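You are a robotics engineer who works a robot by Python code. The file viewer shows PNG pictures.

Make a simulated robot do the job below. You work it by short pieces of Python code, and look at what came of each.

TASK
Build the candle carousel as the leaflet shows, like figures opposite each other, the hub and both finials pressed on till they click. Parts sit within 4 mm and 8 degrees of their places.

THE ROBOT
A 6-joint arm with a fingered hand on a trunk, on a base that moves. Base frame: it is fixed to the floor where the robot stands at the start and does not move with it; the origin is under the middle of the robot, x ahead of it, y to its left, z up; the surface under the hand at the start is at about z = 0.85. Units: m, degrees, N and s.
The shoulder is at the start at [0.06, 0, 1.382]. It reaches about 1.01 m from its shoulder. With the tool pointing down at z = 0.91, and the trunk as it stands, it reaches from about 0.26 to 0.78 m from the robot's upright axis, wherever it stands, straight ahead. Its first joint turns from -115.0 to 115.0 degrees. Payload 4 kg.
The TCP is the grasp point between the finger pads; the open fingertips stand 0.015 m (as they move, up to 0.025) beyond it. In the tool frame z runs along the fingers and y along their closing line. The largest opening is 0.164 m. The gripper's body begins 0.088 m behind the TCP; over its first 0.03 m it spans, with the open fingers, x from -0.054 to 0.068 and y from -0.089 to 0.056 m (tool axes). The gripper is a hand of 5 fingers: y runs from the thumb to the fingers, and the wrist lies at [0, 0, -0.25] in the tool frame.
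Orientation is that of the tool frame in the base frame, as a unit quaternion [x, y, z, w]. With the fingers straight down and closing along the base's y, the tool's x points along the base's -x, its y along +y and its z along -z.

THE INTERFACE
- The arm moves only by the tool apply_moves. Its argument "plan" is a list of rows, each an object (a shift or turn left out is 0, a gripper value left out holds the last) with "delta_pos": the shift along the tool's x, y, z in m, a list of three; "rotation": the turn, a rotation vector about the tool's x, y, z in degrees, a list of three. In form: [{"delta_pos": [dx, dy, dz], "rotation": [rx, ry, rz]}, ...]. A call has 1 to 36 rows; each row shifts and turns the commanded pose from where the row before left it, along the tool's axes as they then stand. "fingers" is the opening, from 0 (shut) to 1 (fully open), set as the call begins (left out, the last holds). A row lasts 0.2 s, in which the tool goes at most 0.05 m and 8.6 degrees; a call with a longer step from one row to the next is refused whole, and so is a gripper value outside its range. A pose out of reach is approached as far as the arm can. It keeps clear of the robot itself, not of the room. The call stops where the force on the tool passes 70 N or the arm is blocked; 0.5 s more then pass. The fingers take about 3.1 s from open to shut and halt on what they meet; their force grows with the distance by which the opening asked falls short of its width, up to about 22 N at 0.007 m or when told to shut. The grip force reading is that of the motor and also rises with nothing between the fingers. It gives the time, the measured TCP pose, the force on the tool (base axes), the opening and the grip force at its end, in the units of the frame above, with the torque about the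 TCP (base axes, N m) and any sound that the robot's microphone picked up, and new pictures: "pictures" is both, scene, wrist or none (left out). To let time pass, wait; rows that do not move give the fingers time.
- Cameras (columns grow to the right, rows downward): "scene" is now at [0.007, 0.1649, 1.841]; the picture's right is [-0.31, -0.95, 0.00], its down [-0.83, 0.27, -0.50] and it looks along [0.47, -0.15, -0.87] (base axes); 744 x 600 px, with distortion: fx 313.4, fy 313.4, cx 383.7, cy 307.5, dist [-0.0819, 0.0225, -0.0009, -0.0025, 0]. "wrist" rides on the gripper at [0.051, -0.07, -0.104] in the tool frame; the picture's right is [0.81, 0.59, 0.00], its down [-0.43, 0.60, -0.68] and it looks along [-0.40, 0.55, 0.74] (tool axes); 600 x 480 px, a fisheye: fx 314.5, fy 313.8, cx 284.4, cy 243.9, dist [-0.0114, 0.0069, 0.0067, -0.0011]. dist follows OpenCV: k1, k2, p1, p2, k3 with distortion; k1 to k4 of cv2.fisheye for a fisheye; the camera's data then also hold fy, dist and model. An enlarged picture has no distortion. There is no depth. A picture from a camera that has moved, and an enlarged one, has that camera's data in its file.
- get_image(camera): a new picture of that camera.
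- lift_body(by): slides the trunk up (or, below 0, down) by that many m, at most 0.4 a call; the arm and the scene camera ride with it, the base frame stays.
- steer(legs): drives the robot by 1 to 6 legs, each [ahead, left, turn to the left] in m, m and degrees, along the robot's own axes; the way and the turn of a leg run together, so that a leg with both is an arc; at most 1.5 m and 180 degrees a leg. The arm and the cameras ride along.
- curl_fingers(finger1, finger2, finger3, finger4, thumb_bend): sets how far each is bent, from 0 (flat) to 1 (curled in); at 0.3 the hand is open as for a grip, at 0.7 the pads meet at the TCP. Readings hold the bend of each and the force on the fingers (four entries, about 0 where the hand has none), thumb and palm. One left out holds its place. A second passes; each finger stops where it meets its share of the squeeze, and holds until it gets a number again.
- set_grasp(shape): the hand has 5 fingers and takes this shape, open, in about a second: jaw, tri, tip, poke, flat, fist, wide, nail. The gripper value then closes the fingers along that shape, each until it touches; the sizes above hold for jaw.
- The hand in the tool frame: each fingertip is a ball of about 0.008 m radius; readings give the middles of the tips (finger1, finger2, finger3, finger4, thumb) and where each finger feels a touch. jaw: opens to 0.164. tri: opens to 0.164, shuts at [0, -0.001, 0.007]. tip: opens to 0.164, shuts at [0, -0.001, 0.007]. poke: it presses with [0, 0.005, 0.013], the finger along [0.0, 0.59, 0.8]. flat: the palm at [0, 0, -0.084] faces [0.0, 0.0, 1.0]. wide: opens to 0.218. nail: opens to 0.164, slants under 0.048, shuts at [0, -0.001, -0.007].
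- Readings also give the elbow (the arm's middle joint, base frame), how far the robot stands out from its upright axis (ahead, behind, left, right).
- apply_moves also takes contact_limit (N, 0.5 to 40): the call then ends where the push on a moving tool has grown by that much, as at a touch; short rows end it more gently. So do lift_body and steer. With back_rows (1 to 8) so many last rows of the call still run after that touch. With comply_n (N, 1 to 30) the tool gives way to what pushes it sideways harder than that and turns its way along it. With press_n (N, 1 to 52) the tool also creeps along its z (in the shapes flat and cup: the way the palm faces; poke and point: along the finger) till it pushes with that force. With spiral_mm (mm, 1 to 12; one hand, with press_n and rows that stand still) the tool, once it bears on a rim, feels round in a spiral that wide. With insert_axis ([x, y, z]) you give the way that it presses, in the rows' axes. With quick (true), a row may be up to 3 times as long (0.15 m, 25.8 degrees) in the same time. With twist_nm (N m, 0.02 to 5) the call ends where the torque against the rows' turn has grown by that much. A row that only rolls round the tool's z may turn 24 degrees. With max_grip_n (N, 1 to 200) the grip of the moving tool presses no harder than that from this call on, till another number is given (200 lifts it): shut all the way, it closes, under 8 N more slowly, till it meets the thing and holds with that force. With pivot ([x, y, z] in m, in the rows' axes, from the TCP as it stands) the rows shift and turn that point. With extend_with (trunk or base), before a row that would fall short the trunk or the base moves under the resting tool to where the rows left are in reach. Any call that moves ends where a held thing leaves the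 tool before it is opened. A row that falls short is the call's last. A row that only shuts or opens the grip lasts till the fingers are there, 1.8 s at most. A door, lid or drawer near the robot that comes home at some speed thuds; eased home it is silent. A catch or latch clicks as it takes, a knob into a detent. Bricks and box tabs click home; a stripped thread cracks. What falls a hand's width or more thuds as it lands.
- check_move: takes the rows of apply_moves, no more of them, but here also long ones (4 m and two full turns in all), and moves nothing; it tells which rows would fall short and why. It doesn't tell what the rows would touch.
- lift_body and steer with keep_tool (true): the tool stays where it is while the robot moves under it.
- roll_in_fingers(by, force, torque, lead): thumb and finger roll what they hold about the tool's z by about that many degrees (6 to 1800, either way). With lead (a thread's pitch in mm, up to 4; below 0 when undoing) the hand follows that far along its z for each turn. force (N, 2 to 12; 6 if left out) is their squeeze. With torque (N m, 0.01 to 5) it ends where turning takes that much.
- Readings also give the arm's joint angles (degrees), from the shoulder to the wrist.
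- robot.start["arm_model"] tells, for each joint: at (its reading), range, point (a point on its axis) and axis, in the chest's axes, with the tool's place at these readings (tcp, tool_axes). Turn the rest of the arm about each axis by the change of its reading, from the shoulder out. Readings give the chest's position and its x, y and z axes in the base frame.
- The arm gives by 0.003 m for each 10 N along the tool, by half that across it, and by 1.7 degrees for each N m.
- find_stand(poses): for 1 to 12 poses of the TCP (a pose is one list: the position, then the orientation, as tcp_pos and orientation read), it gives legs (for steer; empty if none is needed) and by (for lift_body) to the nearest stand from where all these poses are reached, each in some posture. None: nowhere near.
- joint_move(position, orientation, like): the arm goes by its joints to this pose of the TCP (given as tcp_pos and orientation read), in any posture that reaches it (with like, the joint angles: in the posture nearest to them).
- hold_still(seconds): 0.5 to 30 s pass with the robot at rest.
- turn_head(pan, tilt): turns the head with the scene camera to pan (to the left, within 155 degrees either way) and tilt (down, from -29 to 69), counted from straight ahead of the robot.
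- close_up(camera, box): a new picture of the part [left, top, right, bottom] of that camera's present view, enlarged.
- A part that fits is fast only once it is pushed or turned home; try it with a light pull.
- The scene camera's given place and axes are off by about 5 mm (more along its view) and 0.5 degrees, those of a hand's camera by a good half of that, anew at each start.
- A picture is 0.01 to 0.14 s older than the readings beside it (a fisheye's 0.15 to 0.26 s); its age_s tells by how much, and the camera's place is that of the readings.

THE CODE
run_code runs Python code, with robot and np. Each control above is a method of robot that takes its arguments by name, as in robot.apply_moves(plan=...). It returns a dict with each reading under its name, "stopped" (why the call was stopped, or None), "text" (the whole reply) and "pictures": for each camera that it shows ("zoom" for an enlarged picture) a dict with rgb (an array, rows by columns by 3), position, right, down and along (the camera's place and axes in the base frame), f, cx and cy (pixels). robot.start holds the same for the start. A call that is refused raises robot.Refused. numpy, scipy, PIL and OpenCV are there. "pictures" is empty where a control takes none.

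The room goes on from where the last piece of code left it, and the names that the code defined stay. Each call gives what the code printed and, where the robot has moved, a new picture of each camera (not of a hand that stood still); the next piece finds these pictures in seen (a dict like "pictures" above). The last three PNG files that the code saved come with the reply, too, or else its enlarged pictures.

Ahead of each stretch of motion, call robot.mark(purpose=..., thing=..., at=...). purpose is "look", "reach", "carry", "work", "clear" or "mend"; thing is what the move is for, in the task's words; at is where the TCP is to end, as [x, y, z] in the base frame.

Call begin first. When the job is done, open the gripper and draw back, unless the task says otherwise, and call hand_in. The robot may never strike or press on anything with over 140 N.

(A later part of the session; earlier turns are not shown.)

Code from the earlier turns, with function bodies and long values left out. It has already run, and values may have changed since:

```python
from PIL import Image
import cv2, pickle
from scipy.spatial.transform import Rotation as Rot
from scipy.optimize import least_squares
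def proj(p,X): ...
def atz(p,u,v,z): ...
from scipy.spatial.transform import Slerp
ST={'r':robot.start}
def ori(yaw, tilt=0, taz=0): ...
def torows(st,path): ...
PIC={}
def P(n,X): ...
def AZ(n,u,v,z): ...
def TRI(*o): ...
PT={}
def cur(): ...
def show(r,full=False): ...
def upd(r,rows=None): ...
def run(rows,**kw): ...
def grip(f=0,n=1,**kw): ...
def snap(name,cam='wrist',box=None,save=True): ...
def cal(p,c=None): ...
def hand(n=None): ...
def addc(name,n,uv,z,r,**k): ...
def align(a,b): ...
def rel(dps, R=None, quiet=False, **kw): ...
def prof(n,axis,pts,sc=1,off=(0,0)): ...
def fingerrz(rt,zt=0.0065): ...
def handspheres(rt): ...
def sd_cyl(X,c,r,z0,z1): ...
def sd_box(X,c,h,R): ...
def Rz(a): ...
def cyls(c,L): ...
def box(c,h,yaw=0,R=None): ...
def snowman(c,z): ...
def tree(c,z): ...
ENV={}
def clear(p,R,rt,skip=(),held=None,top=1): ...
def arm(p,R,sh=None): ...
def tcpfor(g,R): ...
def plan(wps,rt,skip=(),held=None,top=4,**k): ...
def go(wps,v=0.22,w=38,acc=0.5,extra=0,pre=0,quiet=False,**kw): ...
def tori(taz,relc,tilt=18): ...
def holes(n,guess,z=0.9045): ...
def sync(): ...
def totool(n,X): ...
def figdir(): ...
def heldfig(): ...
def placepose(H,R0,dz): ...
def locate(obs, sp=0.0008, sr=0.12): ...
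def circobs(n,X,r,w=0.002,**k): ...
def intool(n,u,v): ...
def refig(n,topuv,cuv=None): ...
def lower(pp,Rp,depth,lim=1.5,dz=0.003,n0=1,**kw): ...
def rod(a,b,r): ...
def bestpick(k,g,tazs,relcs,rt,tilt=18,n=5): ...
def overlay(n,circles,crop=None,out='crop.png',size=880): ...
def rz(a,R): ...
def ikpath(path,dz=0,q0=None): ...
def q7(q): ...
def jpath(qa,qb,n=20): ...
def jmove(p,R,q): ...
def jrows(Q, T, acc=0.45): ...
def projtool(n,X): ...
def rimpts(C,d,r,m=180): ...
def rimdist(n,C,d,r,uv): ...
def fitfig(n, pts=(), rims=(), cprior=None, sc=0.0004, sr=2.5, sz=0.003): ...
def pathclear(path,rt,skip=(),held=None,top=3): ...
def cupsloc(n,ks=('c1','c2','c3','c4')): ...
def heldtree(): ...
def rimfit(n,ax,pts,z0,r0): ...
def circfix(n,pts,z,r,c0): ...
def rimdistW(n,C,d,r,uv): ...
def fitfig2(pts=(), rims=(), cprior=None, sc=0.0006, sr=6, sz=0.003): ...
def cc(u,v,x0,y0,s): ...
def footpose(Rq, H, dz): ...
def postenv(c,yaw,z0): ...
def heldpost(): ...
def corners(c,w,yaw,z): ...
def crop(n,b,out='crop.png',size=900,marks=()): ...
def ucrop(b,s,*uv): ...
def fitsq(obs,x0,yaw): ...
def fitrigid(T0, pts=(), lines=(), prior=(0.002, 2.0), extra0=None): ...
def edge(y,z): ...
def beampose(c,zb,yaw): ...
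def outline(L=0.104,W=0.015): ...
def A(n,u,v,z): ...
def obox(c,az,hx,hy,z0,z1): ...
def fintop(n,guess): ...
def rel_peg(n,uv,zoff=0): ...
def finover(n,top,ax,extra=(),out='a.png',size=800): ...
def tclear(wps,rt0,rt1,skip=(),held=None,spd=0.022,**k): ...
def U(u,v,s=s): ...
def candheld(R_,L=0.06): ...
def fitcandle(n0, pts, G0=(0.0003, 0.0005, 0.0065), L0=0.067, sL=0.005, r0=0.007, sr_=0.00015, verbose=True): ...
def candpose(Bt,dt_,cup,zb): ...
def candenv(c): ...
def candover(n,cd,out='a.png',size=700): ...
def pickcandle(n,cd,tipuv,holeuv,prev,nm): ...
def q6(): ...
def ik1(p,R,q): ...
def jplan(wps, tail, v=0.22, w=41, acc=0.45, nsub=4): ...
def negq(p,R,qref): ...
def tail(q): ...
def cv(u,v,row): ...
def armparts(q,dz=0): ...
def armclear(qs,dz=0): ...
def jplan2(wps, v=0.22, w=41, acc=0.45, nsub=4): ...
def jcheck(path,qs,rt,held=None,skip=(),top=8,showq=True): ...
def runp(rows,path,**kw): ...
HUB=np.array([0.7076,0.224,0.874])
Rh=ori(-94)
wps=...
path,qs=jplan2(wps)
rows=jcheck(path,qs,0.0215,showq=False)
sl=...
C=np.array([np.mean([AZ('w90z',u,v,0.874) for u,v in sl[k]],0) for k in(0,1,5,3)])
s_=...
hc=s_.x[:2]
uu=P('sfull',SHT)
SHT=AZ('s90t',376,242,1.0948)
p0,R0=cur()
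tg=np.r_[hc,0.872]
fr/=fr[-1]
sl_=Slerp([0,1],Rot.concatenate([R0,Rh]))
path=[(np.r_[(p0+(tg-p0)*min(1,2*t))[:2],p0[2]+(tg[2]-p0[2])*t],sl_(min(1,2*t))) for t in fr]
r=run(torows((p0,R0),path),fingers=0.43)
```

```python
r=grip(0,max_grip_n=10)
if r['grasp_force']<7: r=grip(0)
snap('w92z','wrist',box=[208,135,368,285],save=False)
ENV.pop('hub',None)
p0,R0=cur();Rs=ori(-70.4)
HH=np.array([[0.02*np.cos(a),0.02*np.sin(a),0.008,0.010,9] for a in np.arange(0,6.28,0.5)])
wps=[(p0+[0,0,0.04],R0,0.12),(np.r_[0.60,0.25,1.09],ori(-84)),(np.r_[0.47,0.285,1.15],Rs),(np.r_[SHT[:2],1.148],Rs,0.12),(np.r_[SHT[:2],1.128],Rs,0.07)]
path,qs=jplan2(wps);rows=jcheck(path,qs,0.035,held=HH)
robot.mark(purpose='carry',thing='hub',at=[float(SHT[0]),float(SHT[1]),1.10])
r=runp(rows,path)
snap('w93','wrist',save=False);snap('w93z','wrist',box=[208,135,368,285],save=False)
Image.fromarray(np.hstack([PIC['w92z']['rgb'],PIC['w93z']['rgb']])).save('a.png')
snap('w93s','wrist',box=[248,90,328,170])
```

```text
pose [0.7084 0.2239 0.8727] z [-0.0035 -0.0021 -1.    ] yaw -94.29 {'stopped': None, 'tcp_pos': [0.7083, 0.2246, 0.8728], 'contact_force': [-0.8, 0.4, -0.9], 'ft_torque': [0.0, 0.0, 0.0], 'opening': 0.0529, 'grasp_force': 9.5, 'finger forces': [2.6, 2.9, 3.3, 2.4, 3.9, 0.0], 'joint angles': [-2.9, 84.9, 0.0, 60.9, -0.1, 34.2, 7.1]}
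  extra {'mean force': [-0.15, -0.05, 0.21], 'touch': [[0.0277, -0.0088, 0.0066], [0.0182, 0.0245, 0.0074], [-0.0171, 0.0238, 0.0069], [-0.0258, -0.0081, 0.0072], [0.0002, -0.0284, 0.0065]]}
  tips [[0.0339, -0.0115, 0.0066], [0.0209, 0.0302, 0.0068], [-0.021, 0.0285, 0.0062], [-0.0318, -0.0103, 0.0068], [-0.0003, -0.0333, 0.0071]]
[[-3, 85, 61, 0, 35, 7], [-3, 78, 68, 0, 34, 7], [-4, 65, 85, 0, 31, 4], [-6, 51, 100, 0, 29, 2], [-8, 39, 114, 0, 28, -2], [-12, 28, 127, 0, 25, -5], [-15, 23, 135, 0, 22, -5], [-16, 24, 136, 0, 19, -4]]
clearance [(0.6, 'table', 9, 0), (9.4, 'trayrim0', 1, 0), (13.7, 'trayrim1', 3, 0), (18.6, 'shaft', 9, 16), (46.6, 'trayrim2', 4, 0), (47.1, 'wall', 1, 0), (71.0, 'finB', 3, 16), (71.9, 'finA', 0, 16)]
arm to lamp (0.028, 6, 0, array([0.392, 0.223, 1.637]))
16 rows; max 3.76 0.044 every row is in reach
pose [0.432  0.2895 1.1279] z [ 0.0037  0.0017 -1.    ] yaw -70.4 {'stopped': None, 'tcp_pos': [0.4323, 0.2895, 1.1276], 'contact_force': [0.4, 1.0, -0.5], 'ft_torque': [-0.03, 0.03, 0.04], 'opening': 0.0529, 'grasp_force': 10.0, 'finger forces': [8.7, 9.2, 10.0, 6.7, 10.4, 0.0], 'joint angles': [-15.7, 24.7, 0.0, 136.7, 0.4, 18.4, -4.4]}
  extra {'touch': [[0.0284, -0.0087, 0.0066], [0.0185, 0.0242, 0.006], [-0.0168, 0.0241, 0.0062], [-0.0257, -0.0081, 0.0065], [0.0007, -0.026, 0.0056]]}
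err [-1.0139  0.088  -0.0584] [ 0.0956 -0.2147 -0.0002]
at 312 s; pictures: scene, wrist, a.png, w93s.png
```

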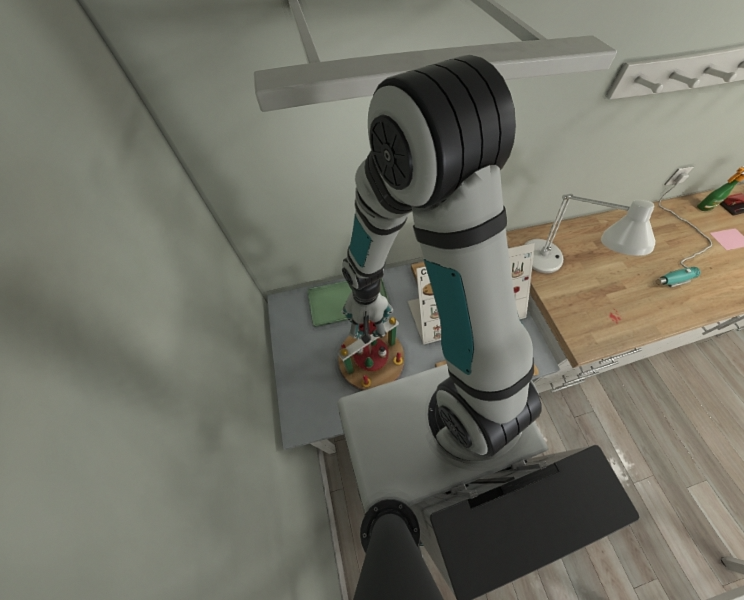

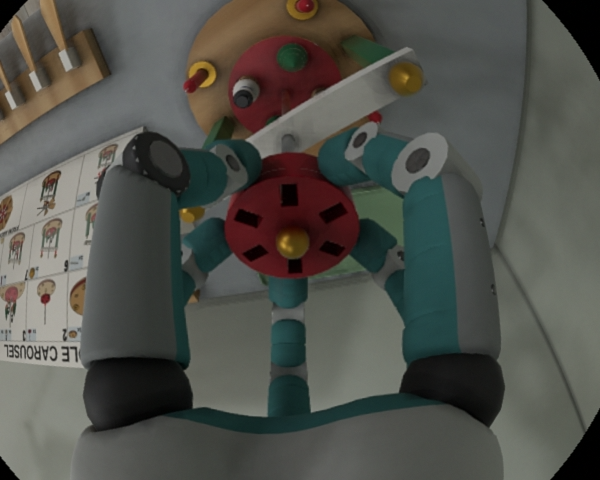

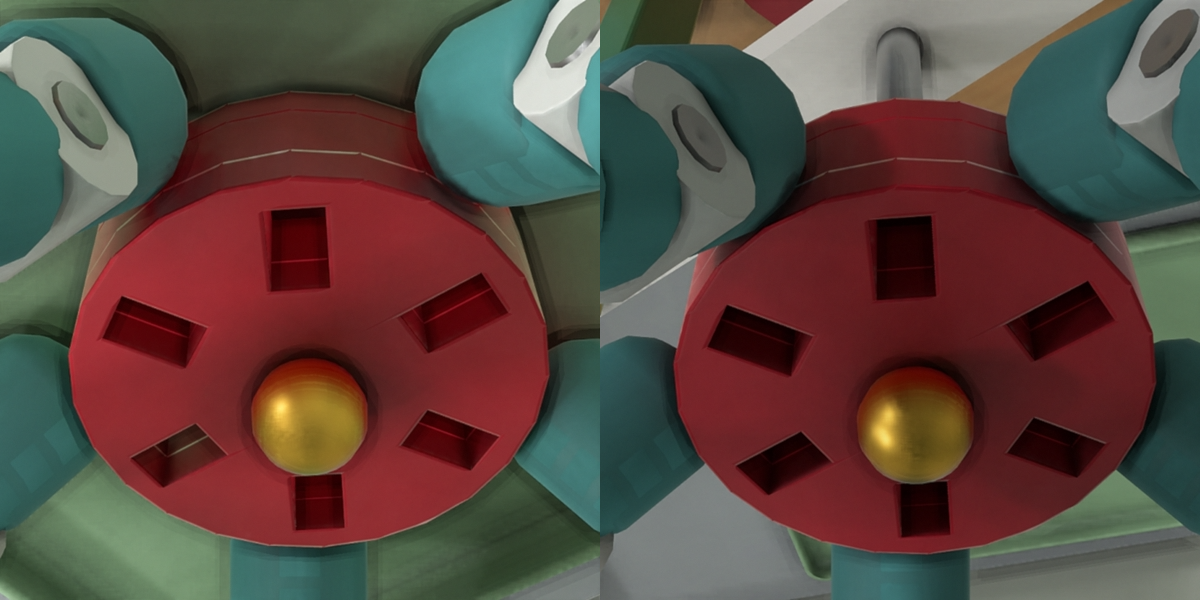

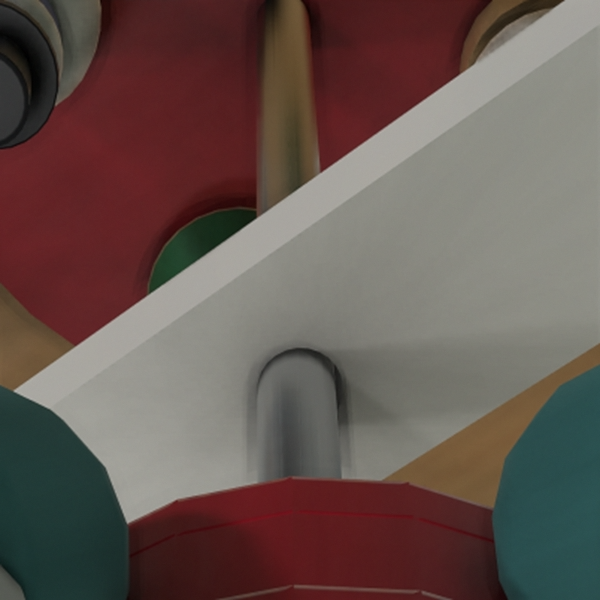

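```python
def fithub(n,pts,c0,phi0,tilt=True,fixz=None,geo=(0.0146,0.0255,0.0034),verbose=True):
    # pts: slot corner pixels; returns centre of the top face, rotation, phi
    def corners_(x):
        R=Rot.from_rotvec([x[4],x[5],0]);out=[]
        for k in range(6):
            a=x[3]+k*np.pi/3;e=np.array([np.cos(a),np.sin(a),0]);t=np.array([-e[1],e[0],0])
            out+=[e*r_+t*w_ for r_ in geo[:2] for w_ in(-geo[2],geo[2])]
        return x[:3]+R.apply(out)
    x=np.r_[c0,np.radians(phi0),0,0];pts=np.array(pts,float)
    for it in range(3):
        Uc=P(n,corners_(x));idx=[np.linalg.norm(Uc-p,axis=1).argmin() for p in pts]
        def f(x):
            out=(P(n,corners_(x))[idx]-pts).ravel()/1.5
            return np.r_[out,x[4:]/(0.05 if tilt else 0.003),(x[2]-c0[2])/(fixz or 0.003)]
        s=least_squares(f,x,x_scale=[.001]*3+[.01]*3,loss='soft_l1');x=s.x
    if verbose:print(n,'hub top',x[:3],'phi',round(np.degrees(x[3]),2),'tilt',np.degrees(x[4:]).round(2),'rms px',round(np.sqrt(np.mean(s.fun[:-3]**2))*1.5,2),'n',len(set(idx)))
    return x[:3],Rot.from_rotvec([x[4],x[5],0]),np.degrees(x[3])
p92=[(262,212),(328,206),(332,288),(267,293),(121,296),(209,327),(187,368),(100,334),(397,317),(483,273),(509,313),(427,353),(427,410),(499,436),(474,470),(401,444),(291,477),(343,474),(345,527),(293,530),(130,457),(197,423),(228,455),(163,487)]
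hp,hR=hand('w92z');c,Rr,ph=fithub('w92z',p92,np.r_[hc,0.874],144);print(totool('w92z',c)*1000)
p93=[(268,220),(334,215),(337,296),(273,301),(127,305),(213,335),(191,377),(106,344),(403,325),(490,281),(514,320),(433,361),(432,418),(506,443),(479,477),(406,450),(297,483),(349,481),(350,534),(298,537),(135,465),(203,432),(233,461),(168,495)]
snap('w93c','wrist',box=[180,0,330,105],save=False)
obs=[circobs('w93c',PT[k],0.0157,w=0.003) for k in('c3','c4')]
locate(obs,sr=0.05)
hp,hR=hand('w93z');c,Rr,ph=fithub('w93z',p93,hp+[0,0,0.002],168);print(totool('w93z',c)*1000,hp)
bot=c+Rr.apply([0,0,-0.020]);print('hub bottom',bot)
print('shaft at beam',circfix('w93s',[(259,385),(272,362),(298,351),(322,360),(335,380)],1.0325,0.0035,np.array([0.4325,0.2895])))
def axisoff(n,l,r_,z):
    a=AZ(n,*l,z);b=AZ(n,*r_,z);return (a+b)/2,np.linalg.norm(a-b)
print(axisoff('w93s',(257,470),(340,470),1.045),axisoff('w93s',(260,30),(311,30),0.915))
```

```text
w92z hub top [0.7092 0.2244 0.8737] phi 144.12 tilt [0.34 0.34] rms px 1.34 n 24
[ 0.5124  0.806  -1.0741]
   w93c [490.7 113.7] [0.348  0.3333 0.8765] 15.86 0.92
   w93c [138.1 433.5] [0.3886 0.2066 0.8765] 15.71 0.75
locate ('wrist', 159) [ 0.13 -0.3  -0.37] [-0.01 -0.    0.01] res mm [0.09 0.08]
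w93z hub top [0.4334 0.2904 1.1295] phi 168.12 tilt [0.32 0.22] rms px 1.35 n 24
[ 0.7345  1.6311 -1.8946] [0.4321 0.2892 1.1276]
hub bottom [0.4333 0.2905 1.1095]
circle [0.4318 0.2904] [ 4.  -0.2 -0.4  0.4  3.7 -0.7  0.9]
shaft at beam [0.4318 0.2904 1.0325]
(array([0.4349, 0.2895, 1.045 ]), np.float64(0.00818109464413782)) (array([0.4305, 0.291 , 0.915 ]), np.float64(0.007373854584836347))
at 312 s; pictures: 715_zoom.png
```

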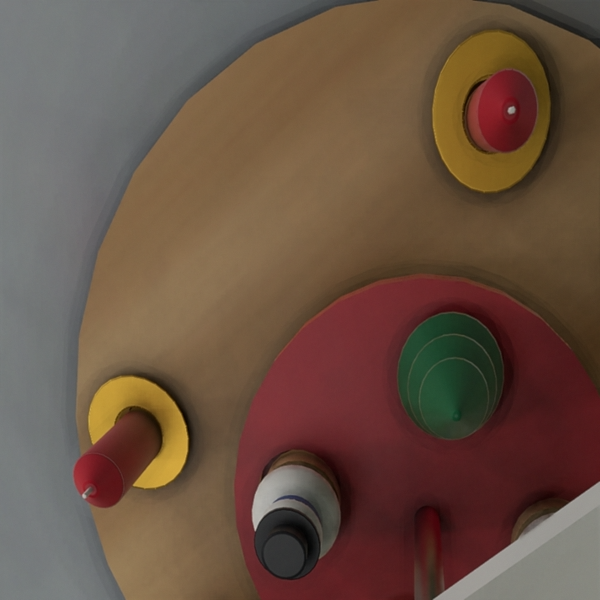

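```python
robot.mark(purpose='work',thing='hub',at=[0.4314,0.289,1.10])
sync();p0,R0=cur()
d=np.array([-0.0007,-0.0002,0])
r=rel([d+[0,0,-0.005],[0,0,-0.005],[0,0,-0.003]]+[[0,0,-0.002]]*13,contact_limit=14,fingers=0,max_grip_n=14)
snap('w94z','wrist',box=[208,115,368,285])
```

```text
pose [0.4321 0.2895 1.1009] z [ 0.0042  0.0009 -1.    ] yaw -70.34 {'stopped': "stopped in row 14: the force on the tool changed by as much as was asked; the commanded pose now lies on the row's line, as far along as the tool got", 'tcp_pos': [0.4318, 0.2897, 1.1014], 'contact_force': [-0.1, -0.5, 3.1], 'ft_torque': [-0.02, 0.01, -0.03], 'opening': 0.0541, 'grasp_force': 14.4, 'finger forces': [12.2, 13.6, 14.5, 10.9, 14.8, 0.0], 'joint angles': [-15.7, 29.6, 0.0, 135.5, 0.3, 14.6, -4.3]}
  extra {'touch': [[0.0277, -0.0078, 0.0065], [0.0175, 0.0252, 0.0056], [-0.0172, 0.0238, 0.0058], [-0.0261, -0.0075, 0.0063], [0.0001, -0.0269, 0.0056]], 'heard': 'snap', 'stopped in row 14': "the force on the tool changed by as much as was asked; the commanded pose now lies on the row's line, as far along as the tool got"}
  moved mm [ -0.0816   0.3672 -26.6648]
at 315 s; pictures: scene, wrist, w94z.png
```

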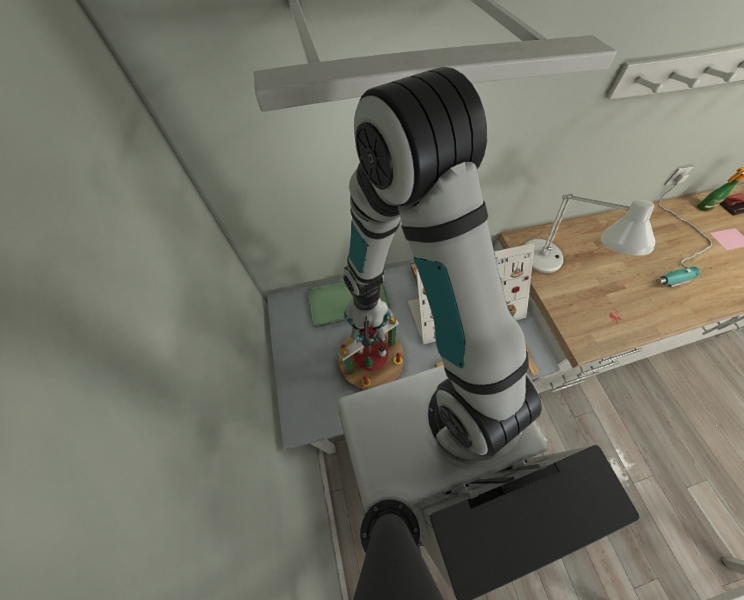

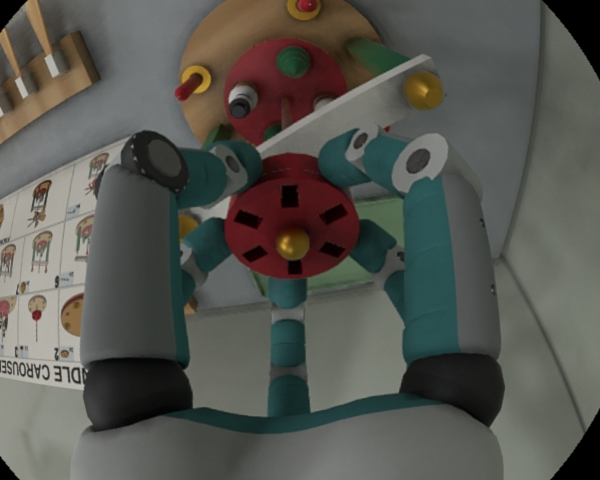

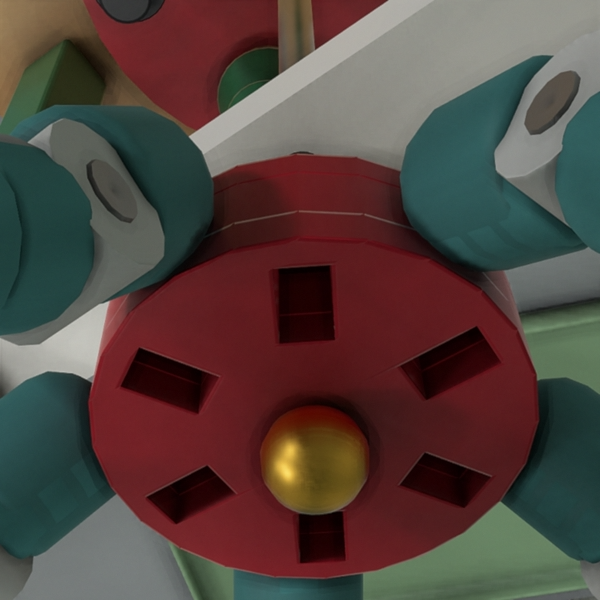

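```python
bx=[352,345,396,381]
snap('s94','scene',box=bx,save=False);snap('w94c','wrist',box=[205,20,365,150],save=False)
r=rel([[0,0,0.001]]*5,contact_limit=7,fingers=0,max_grip_n=7)
snap('s95','scene',box=bx,save=False);snap('w95c','wrist',box=[205,20,365,150],save=False)
Image.fromarray(np.hstack([PIC['s94']['rgb'],PIC['s95']['rgb']])).save('a.png')
Image.fromarray(np.hstack([PIC['w94c']['rgb'],PIC['w95c']['rgb']])).save('b.png')
```

```text
pose [0.4314 0.2893 1.1043] z [ 0.0036  0.0015 -1.    ] yaw -70.35 {'stopped': None, 'tcp_pos': [0.4313, 0.2896, 1.1023], 'contact_force': [-0.8, 0.8, -2.5], 'ft_torque': [0.02, 0.03, 0.0], 'opening': 0.0522, 'grasp_force': 6.9, 'finger forces': [5.7, 6.4, 8.1, 4.4, 7.2, 0.1], 'joint angles': [-15.7, 28.9, 0.0, 135.8, 0.5, 15.0, -4.5]}
  extra {'touch': [[0.0282, -0.0091, 0.0072], [0.0184, 0.0247, 0.0072], [-0.0162, 0.0241, 0.0061], [-0.0265, -0.0084, 0.0075], [-0.0003, -0.0268, 0.0055]]}
  moved mm [-0.6078 -0.1936  3.4032]
at 317 s; pictures: scene, wrist, a.png, b.png
```

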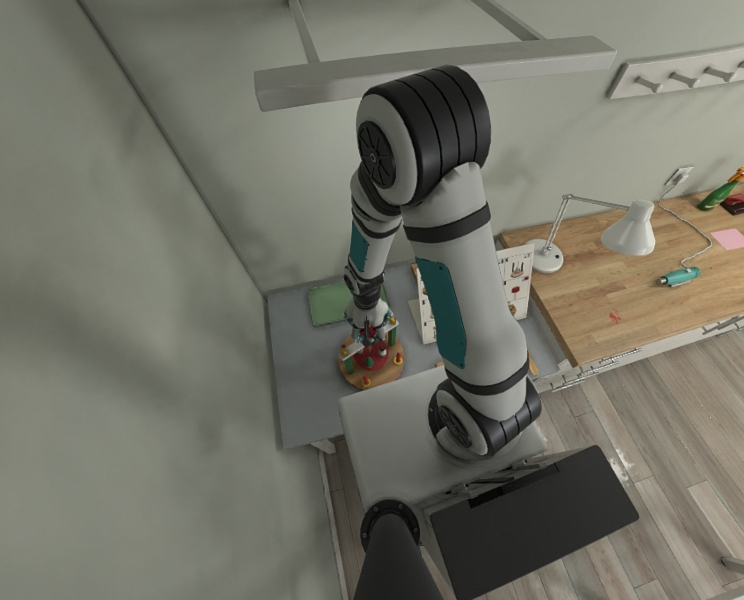

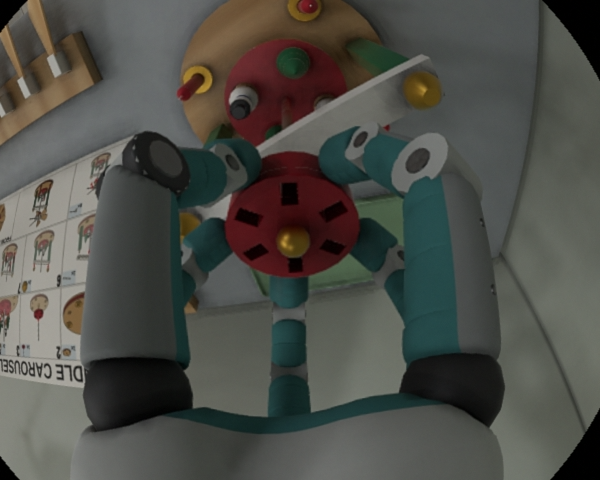

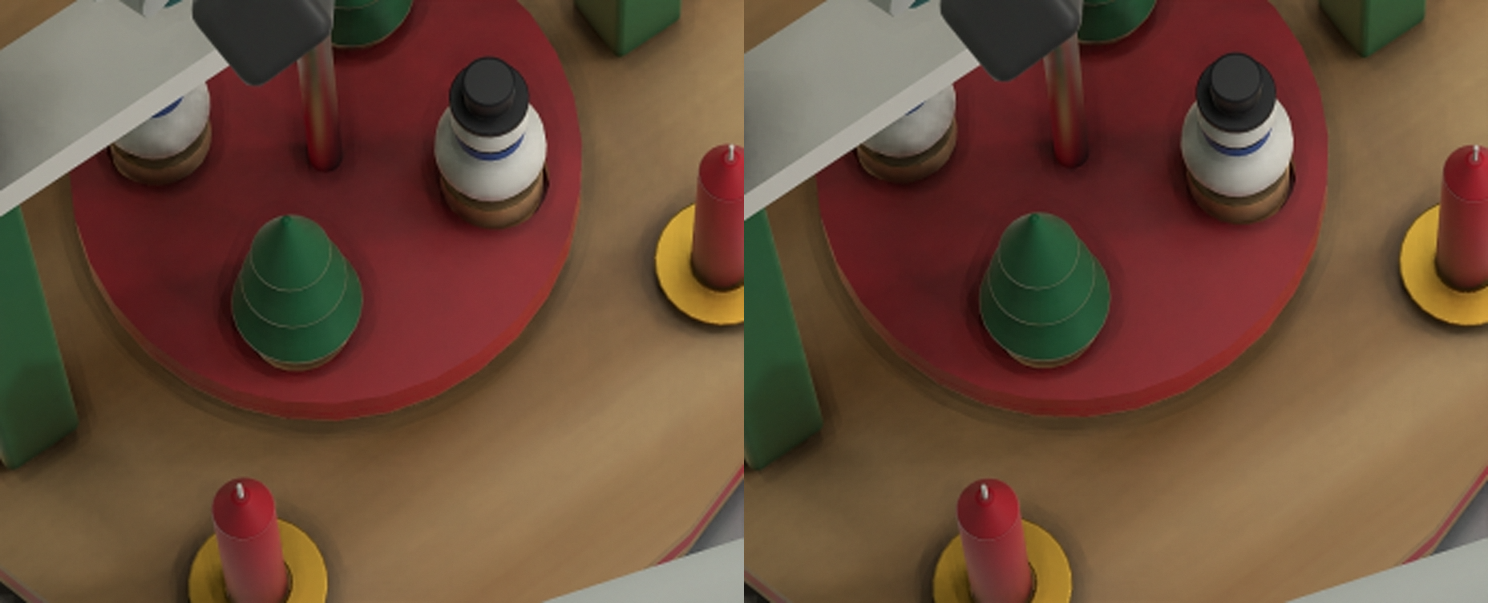

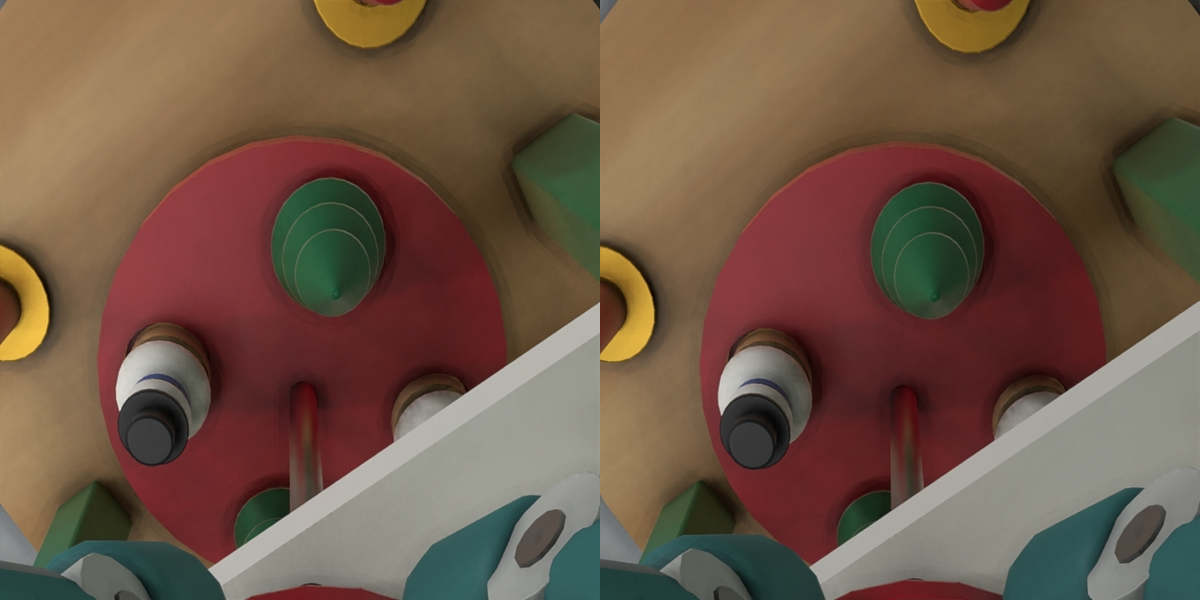

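```python
robot.mark(purpose='clear',thing='hub',at=[0.432,0.289,1.14])
r=rel([[0,0,-0.001]]*3,contact_limit=3,fingers=0,max_grip_n=4)
r=grip(0.43)
snap('w96','wrist',save=False);snap('w96z','wrist',box=[208,135,368,285],save=False);snap('w96r','wrist',box=[0,0,120,150])
for nm,a,b,c in[('near-outer',(335,232),(250,199),(218,213)),('near-inner',(421,256),(361,243),(341,260)),('far-inner',(421,283),(349,266),(329,283)),('far-outer',(336,261),(238,220),(206,233)),('base-outer',(366,203),(294,155),(272,162)),('base-inner',(448,224),(392,199),(381,208)),('rack FL',(320,137),(260,85),(236,91)),('rack BL',(545,198),(519,211),(517,222))]:
    print(nm,TRI(('w66r',*a),('w86r',*b),('w89r',*c)))
```

```text
pose [0.4314 0.2894 1.1013] z [ 0.0036  0.0017 -1.    ] yaw -70.37 {'stopped': None, 'tcp_pos': [0.4308, 0.2903, 1.1005], 'contact_force': [0.6, 0.5, -1.0], 'ft_torque': [-0.02, -0.01, -0.01], 'opening': 0.0532, 'grasp_force': 4.2, 'finger forces': [3.1, 3.6, 5.0, 2.3, 4.6, 0.0], 'joint angles': [-15.7, 29.3, 0.0, 135.8, 0.5, 14.6, -4.5]}
  extra {'touch': [[0.0275, -0.008, 0.0069], [0.018, 0.0252, 0.0073], [-0.0163, 0.024, 0.0054], [-0.0258, -0.0078, 0.0056], [0.0005, -0.0261, 0.0063]]}
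  moved mm [-0.038   0.0317 -3.0408]
pose [0.4316 0.2892 1.1014] z [ 0.0037  0.0019 -1.    ] yaw -70.39 {'stopped': None, 'tcp_pos': [0.4319, 0.2892, 1.1021], 'contact_force': [0.0, 0.1, -0.4], 'ft_torque': [0.01, 0.01, 0.03], 'opening': 0.0695, 'grasp_force': 0.1, 'finger forces': [0.0, 0.0, 0.1, 0.1, 0.0, 0.1], 'joint angles': [-15.6, 29.3, 0.0, 135.8, 0.5, 14.7, -4.6]}
  extra {'mean force': [0.17, -0.02, -0.13]}
  tips [[0.0404, -0.0128, 0.0075], [0.0259, 0.0354, 0.0072], [-0.0249, 0.0356, 0.0071], [-0.0408, -0.0124, 0.0073], [0.0002, -0.0434, 0.0071]]
near-outer (array([0.2803, 0.0688, 0.8926]), [0.0007, 0.0009, 0.0006])
near-inner (array([0.3065, 0.0671, 0.8922]), [0.0003, 0.0005, 0.0003])
far-inner (array([0.307 , 0.0581, 0.8946]), [0.0002, 0.0006, 0.0005])
far-outer (array([0.2794, 0.0572, 0.8917]), [0.0002, 0.0008, 0.0007])
base-outer (array([0.281 , 0.0678, 0.8704]), [0.0001, 0.0006, 0.0005])
base-inner (array([0.3073, 0.0669, 0.8703]), [0.0001, 0.0005, 0.0004])
rack FL (array([0.2691, 0.0887, 0.8708]), [0.0005, 0.0007, 0.0003])
rack BL (array([0.3392, 0.086 , 0.8702]), [0.0003, 0.0005, 0.0003])
at 319 s; pictures: scene, wrist, w96r.png
```

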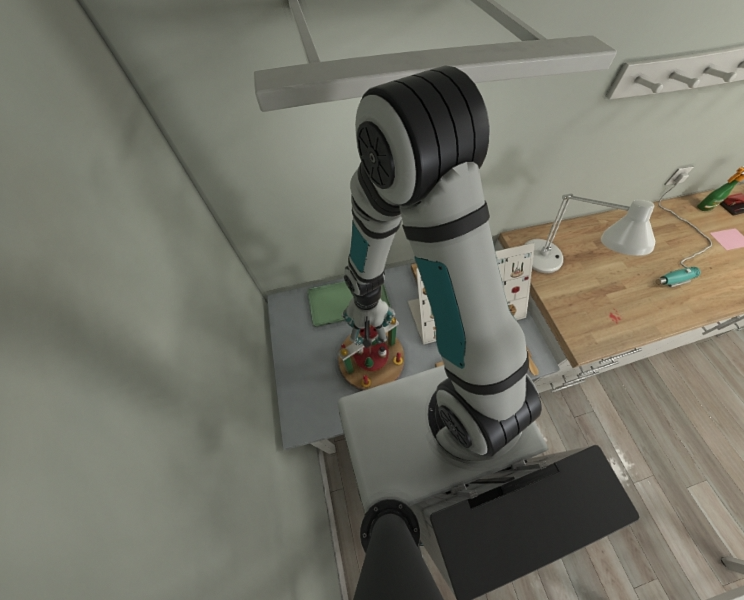

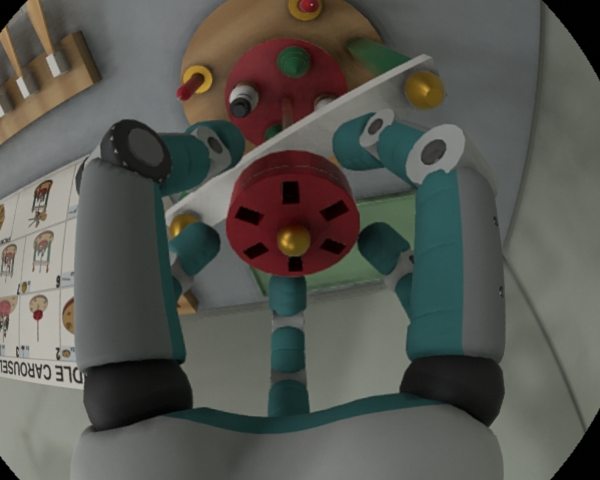

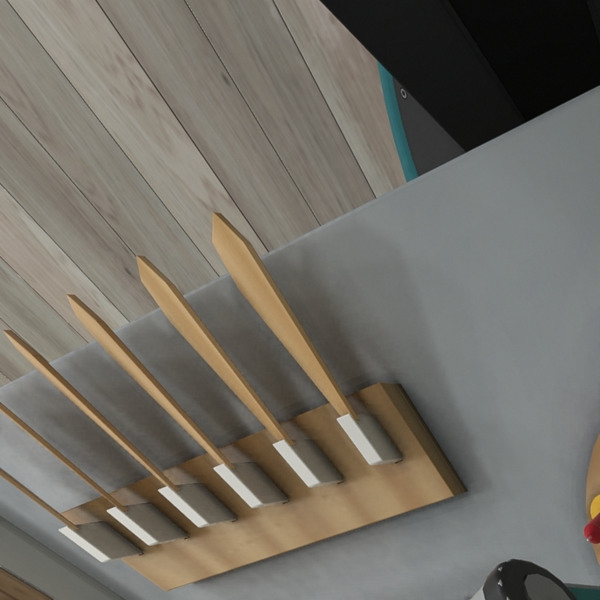

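```python
r=ST['r'];cp0=list(r['chest position'])
BL=[np.array([0.2935,0.0625,0.887])+k*0.055*np.array([np.sin(np.radians(-2.7)),-np.cos(np.radians(2.7)),0]) for k in range(6)]
for back,dz in((0.15,-0.12),(0.2,-0.12),(0.2,-0.06),(0.24,0.0),(0.24,-0.06),(0.28,0)):
    r['chest position']=[cp0[0]-back,cp0[1],cp0[2]+dz]
    out=[np.round(ik1(p,ori(-90),[j,50,110,0,25,0])[[0,2,4]]).tolist() for p,j in((BL[0]+[0,0,0.0065],20),(BL[0]+[0,0,0.1],20),(BL[5]+[0,0,0.0065],45),(np.array([0.463,0.29,1.127]),-10),(np.array([0.40,0.29,1.18]),-10))]
    print(back,dz,out)
r['chest position']=cp0
print('vane tip',TRI(('w66r',47,135),('w96r',216,213)))
im=np.hstack([cv2.resize(PIC['w66r']['rgb'][100:300,20:370],None,fx=2.4,fy=2.4,interpolation=cv2.INTER_CUBIC)[:480,:840],cv2.resize(PIC['w96r']['rgb'][195:435,170:410],None,fx=2,fy=2,interpolation=cv2.INTER_CUBIC)]);Image.fromarray(im).save('a.png')
```

```text
0.15 -0.12 [[21.0, 126.0, 7.0], [21.0, 132.0, 18.0], [50.0, 98.0, 26.0], [-10.0, 104.0, 48.0], [-12.0, 115.0, 51.0]]
0.2 -0.12 [[18.0, 118.0, 13.0], [18.0, 124.0, 23.0], [46.0, 91.0, 30.0], [-10.0, 93.0, 52.0], [-11.0, 105.0, 54.0]]
0.2 -0.06 [[18.0, 113.0, 9.0], [18.0, 121.0, 16.0], [46.0, 85.0, 27.0], [-10.0, 94.0, 46.0], [-11.0, 107.0, 46.0]]
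0.24 0.0 [[17.0, 100.0, 11.0], [17.0, 110.0, 16.0], [44.0, 71.0, 30.0], [-9.0, 83.0, 45.0], [-10.0, 99.0, 43.0]]
0.24 -0.06 [[17.0, 107.0, 14.0], [17.0, 114.0, 21.0], [44.0, 79.0, 31.0], [-9.0, 84.0, 51.0], [-10.0, 98.0, 50.0]]
0.28 0 [[15.0, 93.0, 16.0], [15.0, 102.0, 21.0], [41.0, 63.0, 35.0], [-8.0, 72.0, 51.0], [-9.0, 90.0, 47.0]]
vane tip (array([0.2002, 0.0796, 0.8904]), [0.0001, 0.0001])
at 319 s; pictures: a.png
```

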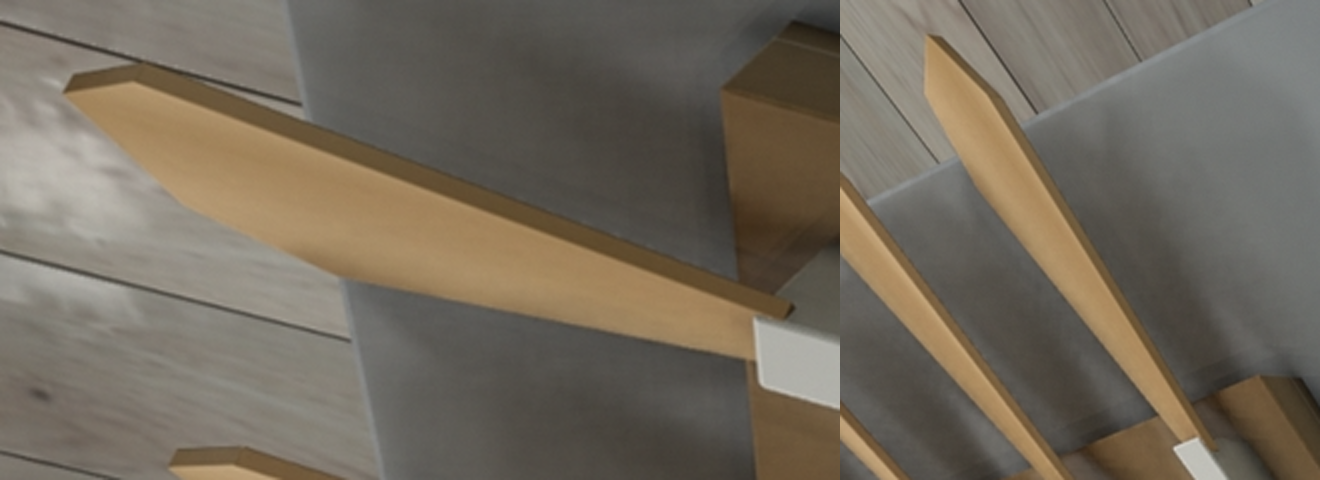

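```python
robot.mark(purpose='look',thing='floor behind the robot',at=[float(x) for x in cur()[0]])
r=robot.turn_head(pan=140,tilt=62)
p=dict(r['pictures']['scene']);p['cam']='scene';p['tcp']=cur();p['id']=-5;PIC['sback']=p
im=p['rgb'].copy()
for x,y in [(-0.29,y) for y in np.arange(-0.115,0.51,0.03)]+[(-0.6,y) for y in np.arange(-0.115,0.51,0.03)]+[(x,y) for x in np.arange(-0.6,-0.29,0.03) for y in(-0.115,0.50)]:
    u=proj(p,np.array([x,y,0.0]));cv2.circle(im,(int(u[0]),int(u[1])),2,(255,0,0),-1)
Image.fromarray(im).save('a.png')
```

```text
at 322 s; pictures: scene, wrist, a.png
```

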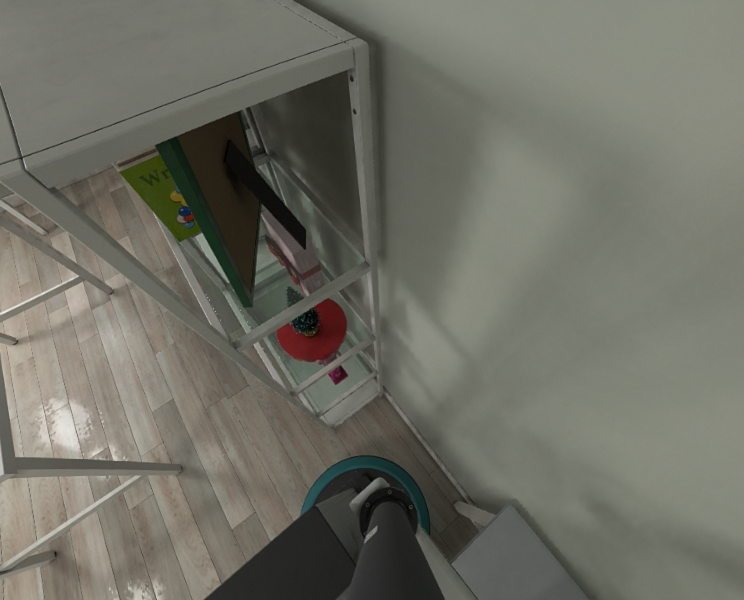

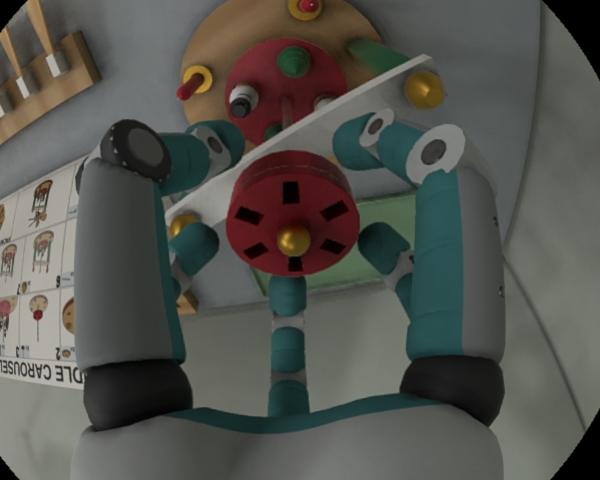

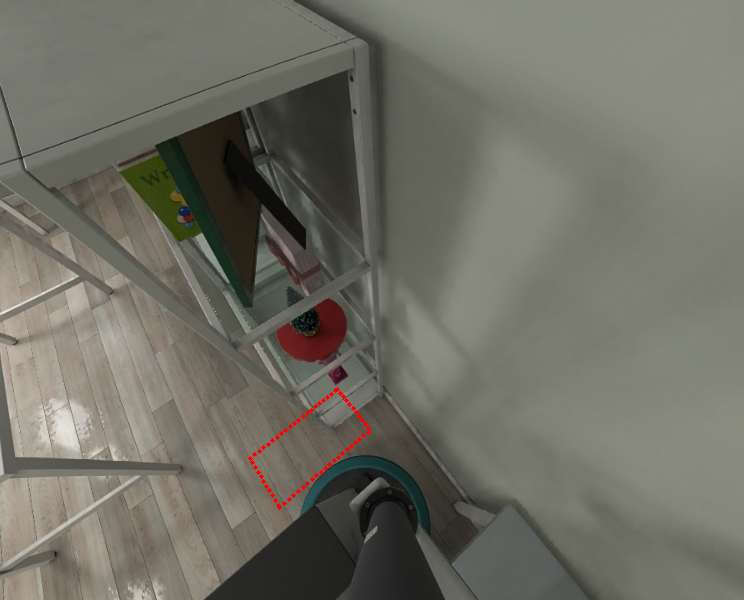

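```python
p=PIC['sback'];print(p['position'])
for nm,uv in[('shelf foot R',(333,428)),('shelf foot L',(383,394)),('leg1',(183,469)),('leg2',(111,292)),('leg3',(17,342)),('leg4',(55,556)),('base edge',(365,456)),('wall',(440,465))]:print(nm,atz(p,*uv,0.0))
f=atz(p,333,428,0.0)
for z in(1.5,1.55,1.6,1.65,1.7):print(z,atz(p,22,178,z),atz(p,357,42,z))
for z in(0.7,0.75,0.8,0.9,1.0):print(z,atz(p,8,466,z),atz(p,0,330,z))
# the robot's own outline, from above
q=cal('sfull');print('back box',[np.round(atz(q,u,v,z)-np.r_[ST['r']['chest position'][:2],0],3).tolist() for u,v in[(424,508),(598,447),(638,517)] for z in(1.45,1.55)],'chest',[np.round(atz(q,u,v,1.34)-np.r_[ST['r']['chest position'][:2],0],3).tolist() for u,v in[(340,398),(549,447)]])
```

```text
[-0.0746  0.4241  1.9014]
shelf foot R [-0.437   0.3438  0.    ]
shelf foot L [-0.4021  0.6912  0.    ]
leg1 [-0.7904 -0.4422  0.    ]
leg2 [-2.2558 -0.3873  0.    ]
leg3 [-2.2794 -1.0405  0.    ]
leg4 [-0.8282 -1.1211  0.    ]
base edge [-0.201   0.3915  0.    ]
wall [0.1046 0.6775 0.    ]
1.5 [-0.9415  0.1922  1.5   ] [-0.9551  1.0669  1.5   ]
1.55 [-0.8335  0.2211  1.55  ] [-0.8454  0.9868  1.55  ]
1.6 [-0.7255  0.2499  1.6   ] [-0.7357  0.9067  1.6   ]
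1.65 [-0.6175  0.2788  1.65  ] [-0.6261  0.8267  1.65  ]
1.7 [-0.5096  0.3077  1.7   ] [-0.5164  0.7466  1.7   ]
0.7 [-0.9412 -0.6204  0.7   ] [-1.5827 -0.5492  0.7   ]
0.75 [-0.9051 -0.5769  0.75  ] [-1.52   -0.5087  0.75  ]
0.8 [-0.8691 -0.5335  0.8   ] [-1.4572 -0.4682  0.8   ]
0.9 [-0.7969 -0.4465  0.9   ] [-1.3317 -0.3872  0.9   ]
1.0 [-0.7248 -0.3596  1.    ] [-1.2061 -0.3061  1.    ]
back box [[-0.035, 0.129, 1.45], [-0.026, 0.137, 1.55], [-0.047, -0.123, 1.45], [-0.035, -0.059, 1.55], [-0.135, -0.123, 1.45], [-0.103, -0.059, 1.55]] chest [[0.161, 0.201, 1.34], [-0.031, -0.112, 1.34]]
at 322 s; pictures: none, as the robot has not moved
```

```python
robot.mark(purpose='clear',thing='hub',at=[0.432,0.289,1.15])
p0,R0=cur()
go([(p0+[0,0,0.05],R0,0.12)],acc=0.35)
robot.mark(purpose='reach',thing='blade',at=[0.17,0.085,1.15])
r=upd(robot.steer(legs=[[-0.262,-0.205,0]]));show(r);print(r['robot x, y, heading'],r['chest position'])
r=upd(robot.turn_head(pan=-6,tilt=54))
SH=np.array(r['chest position'])+[0.0585,0,0];snap('sfull','scene',save=False)
```

```text
pose [0.4315 0.289  1.1513] z [ 0.0039  0.0021 -1.    ] yaw -70.37 {'stopped': None, 'tcp_pos': [0.4318, 0.2881, 1.1507], 'contact_force': [-0.4, -1.5, -1.3], 'ft_torque': [0.01, -0.01, -0.01], 'opening': 0.0696, 'grasp_force': 0.1, 'finger forces': [0.0, 0.0, 0.0, 0.1, 0.0, 0.1], 'joint angles': [-15.6, 20.4, 0.0, 137.4, 0.3, 22.0, -4.4]}
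  err mm [-0.1029 -0.2148 -0.0961] deg [ 0.0081 -0.0115  0.0214]
pose [0.1682 0.0854 1.1517] z [ 0.0033  0.0006 -1.    ] yaw -70.62 {'stopped': None, 'tcp_pos': [0.1675, 0.0855, 1.1523], 'contact_force': [0.0, 0.5, 0.1], 'ft_torque': [-0.01, 0.03, 0.0], 'opening': 0.0696, 'grasp_force': 0.0, 'finger forces': [0.0, 0.0, 0.0, 0.0, 0.0, 0.0], 'joint angles': [-15.7, 20.4, 0.0, 137.3, 0.3, 22.0, -4.3]}
[-0.2318, -0.011, -0.0] [-0.2298, -0.007, 1.4432]
at 328 s; pictures: scene, wrist
```

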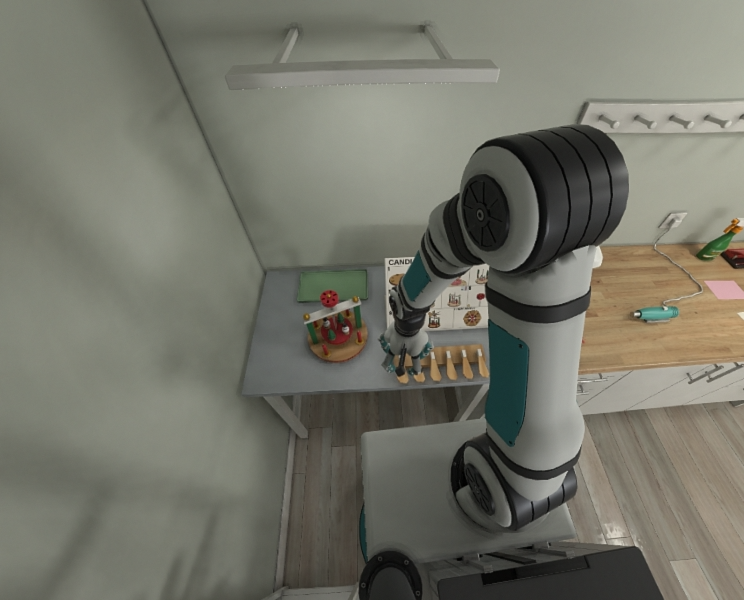

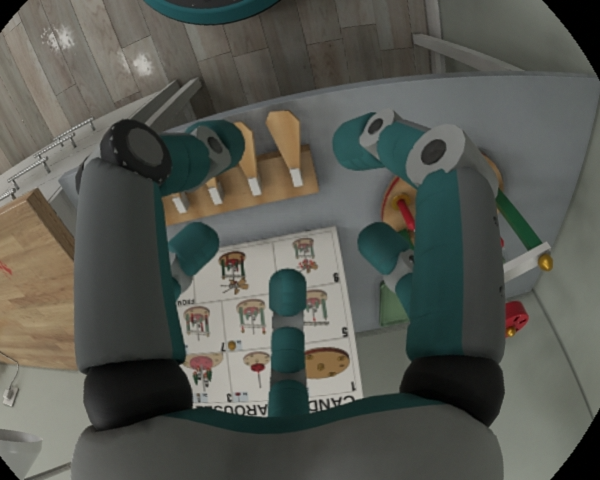

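```python
r=upd(robot.set_grasp(shape='tip'));show(r);print(r['fingertips'])
snap('w97','wrist',save=False)
snap('s97r','scene',box=[392,335,496,392],save=False);snap('s97c','scene',box=[298,280,376,366],save=False);snap('w97r','wrist',box=[165,100,325,235],save=False);snap('w97l','wrist',box=[200,225,345,310],save=False)
Image.fromarray(np.hstack([PIC['s97r']['rgb'],PIC['s97c']['rgb']])).save('a.png')
Image.fromarray(np.hstack([PIC['w97r']['rgb'],PIC['w97l']['rgb'][::-1,::-1]])).save('b.png')
```

```text
pose [0.1664 0.0852 1.1516] z [ 0.0039  0.0027 -1.    ] yaw -70.64 {'stopped': None, 'tcp_pos': [0.1667, 0.0859, 1.1514], 'contact_force': [0.4, -0.2, 0.7], 'ft_torque': [0.0, -0.01, 0.0], 'opening': 0.1567, 'grasp_force': 0.0, 'finger forces': [0.1, 0.0, 0.0, 0.0, 0.1, 0.0], 'joint angles': [-15.6, 20.3, 0.0, 137.4, 0.3, 22.0, -4.4]}
[[0.1096, -0.0363, -0.0077], [0.052, 0.0718, 0.0073], [-0.0522, 0.0721, 0.0069], [-0.11, -0.0344, -0.008], [-0.0003, -0.0886, 0.0075]]
at 329 s; pictures: scene, wrist, a.png, b.png
```

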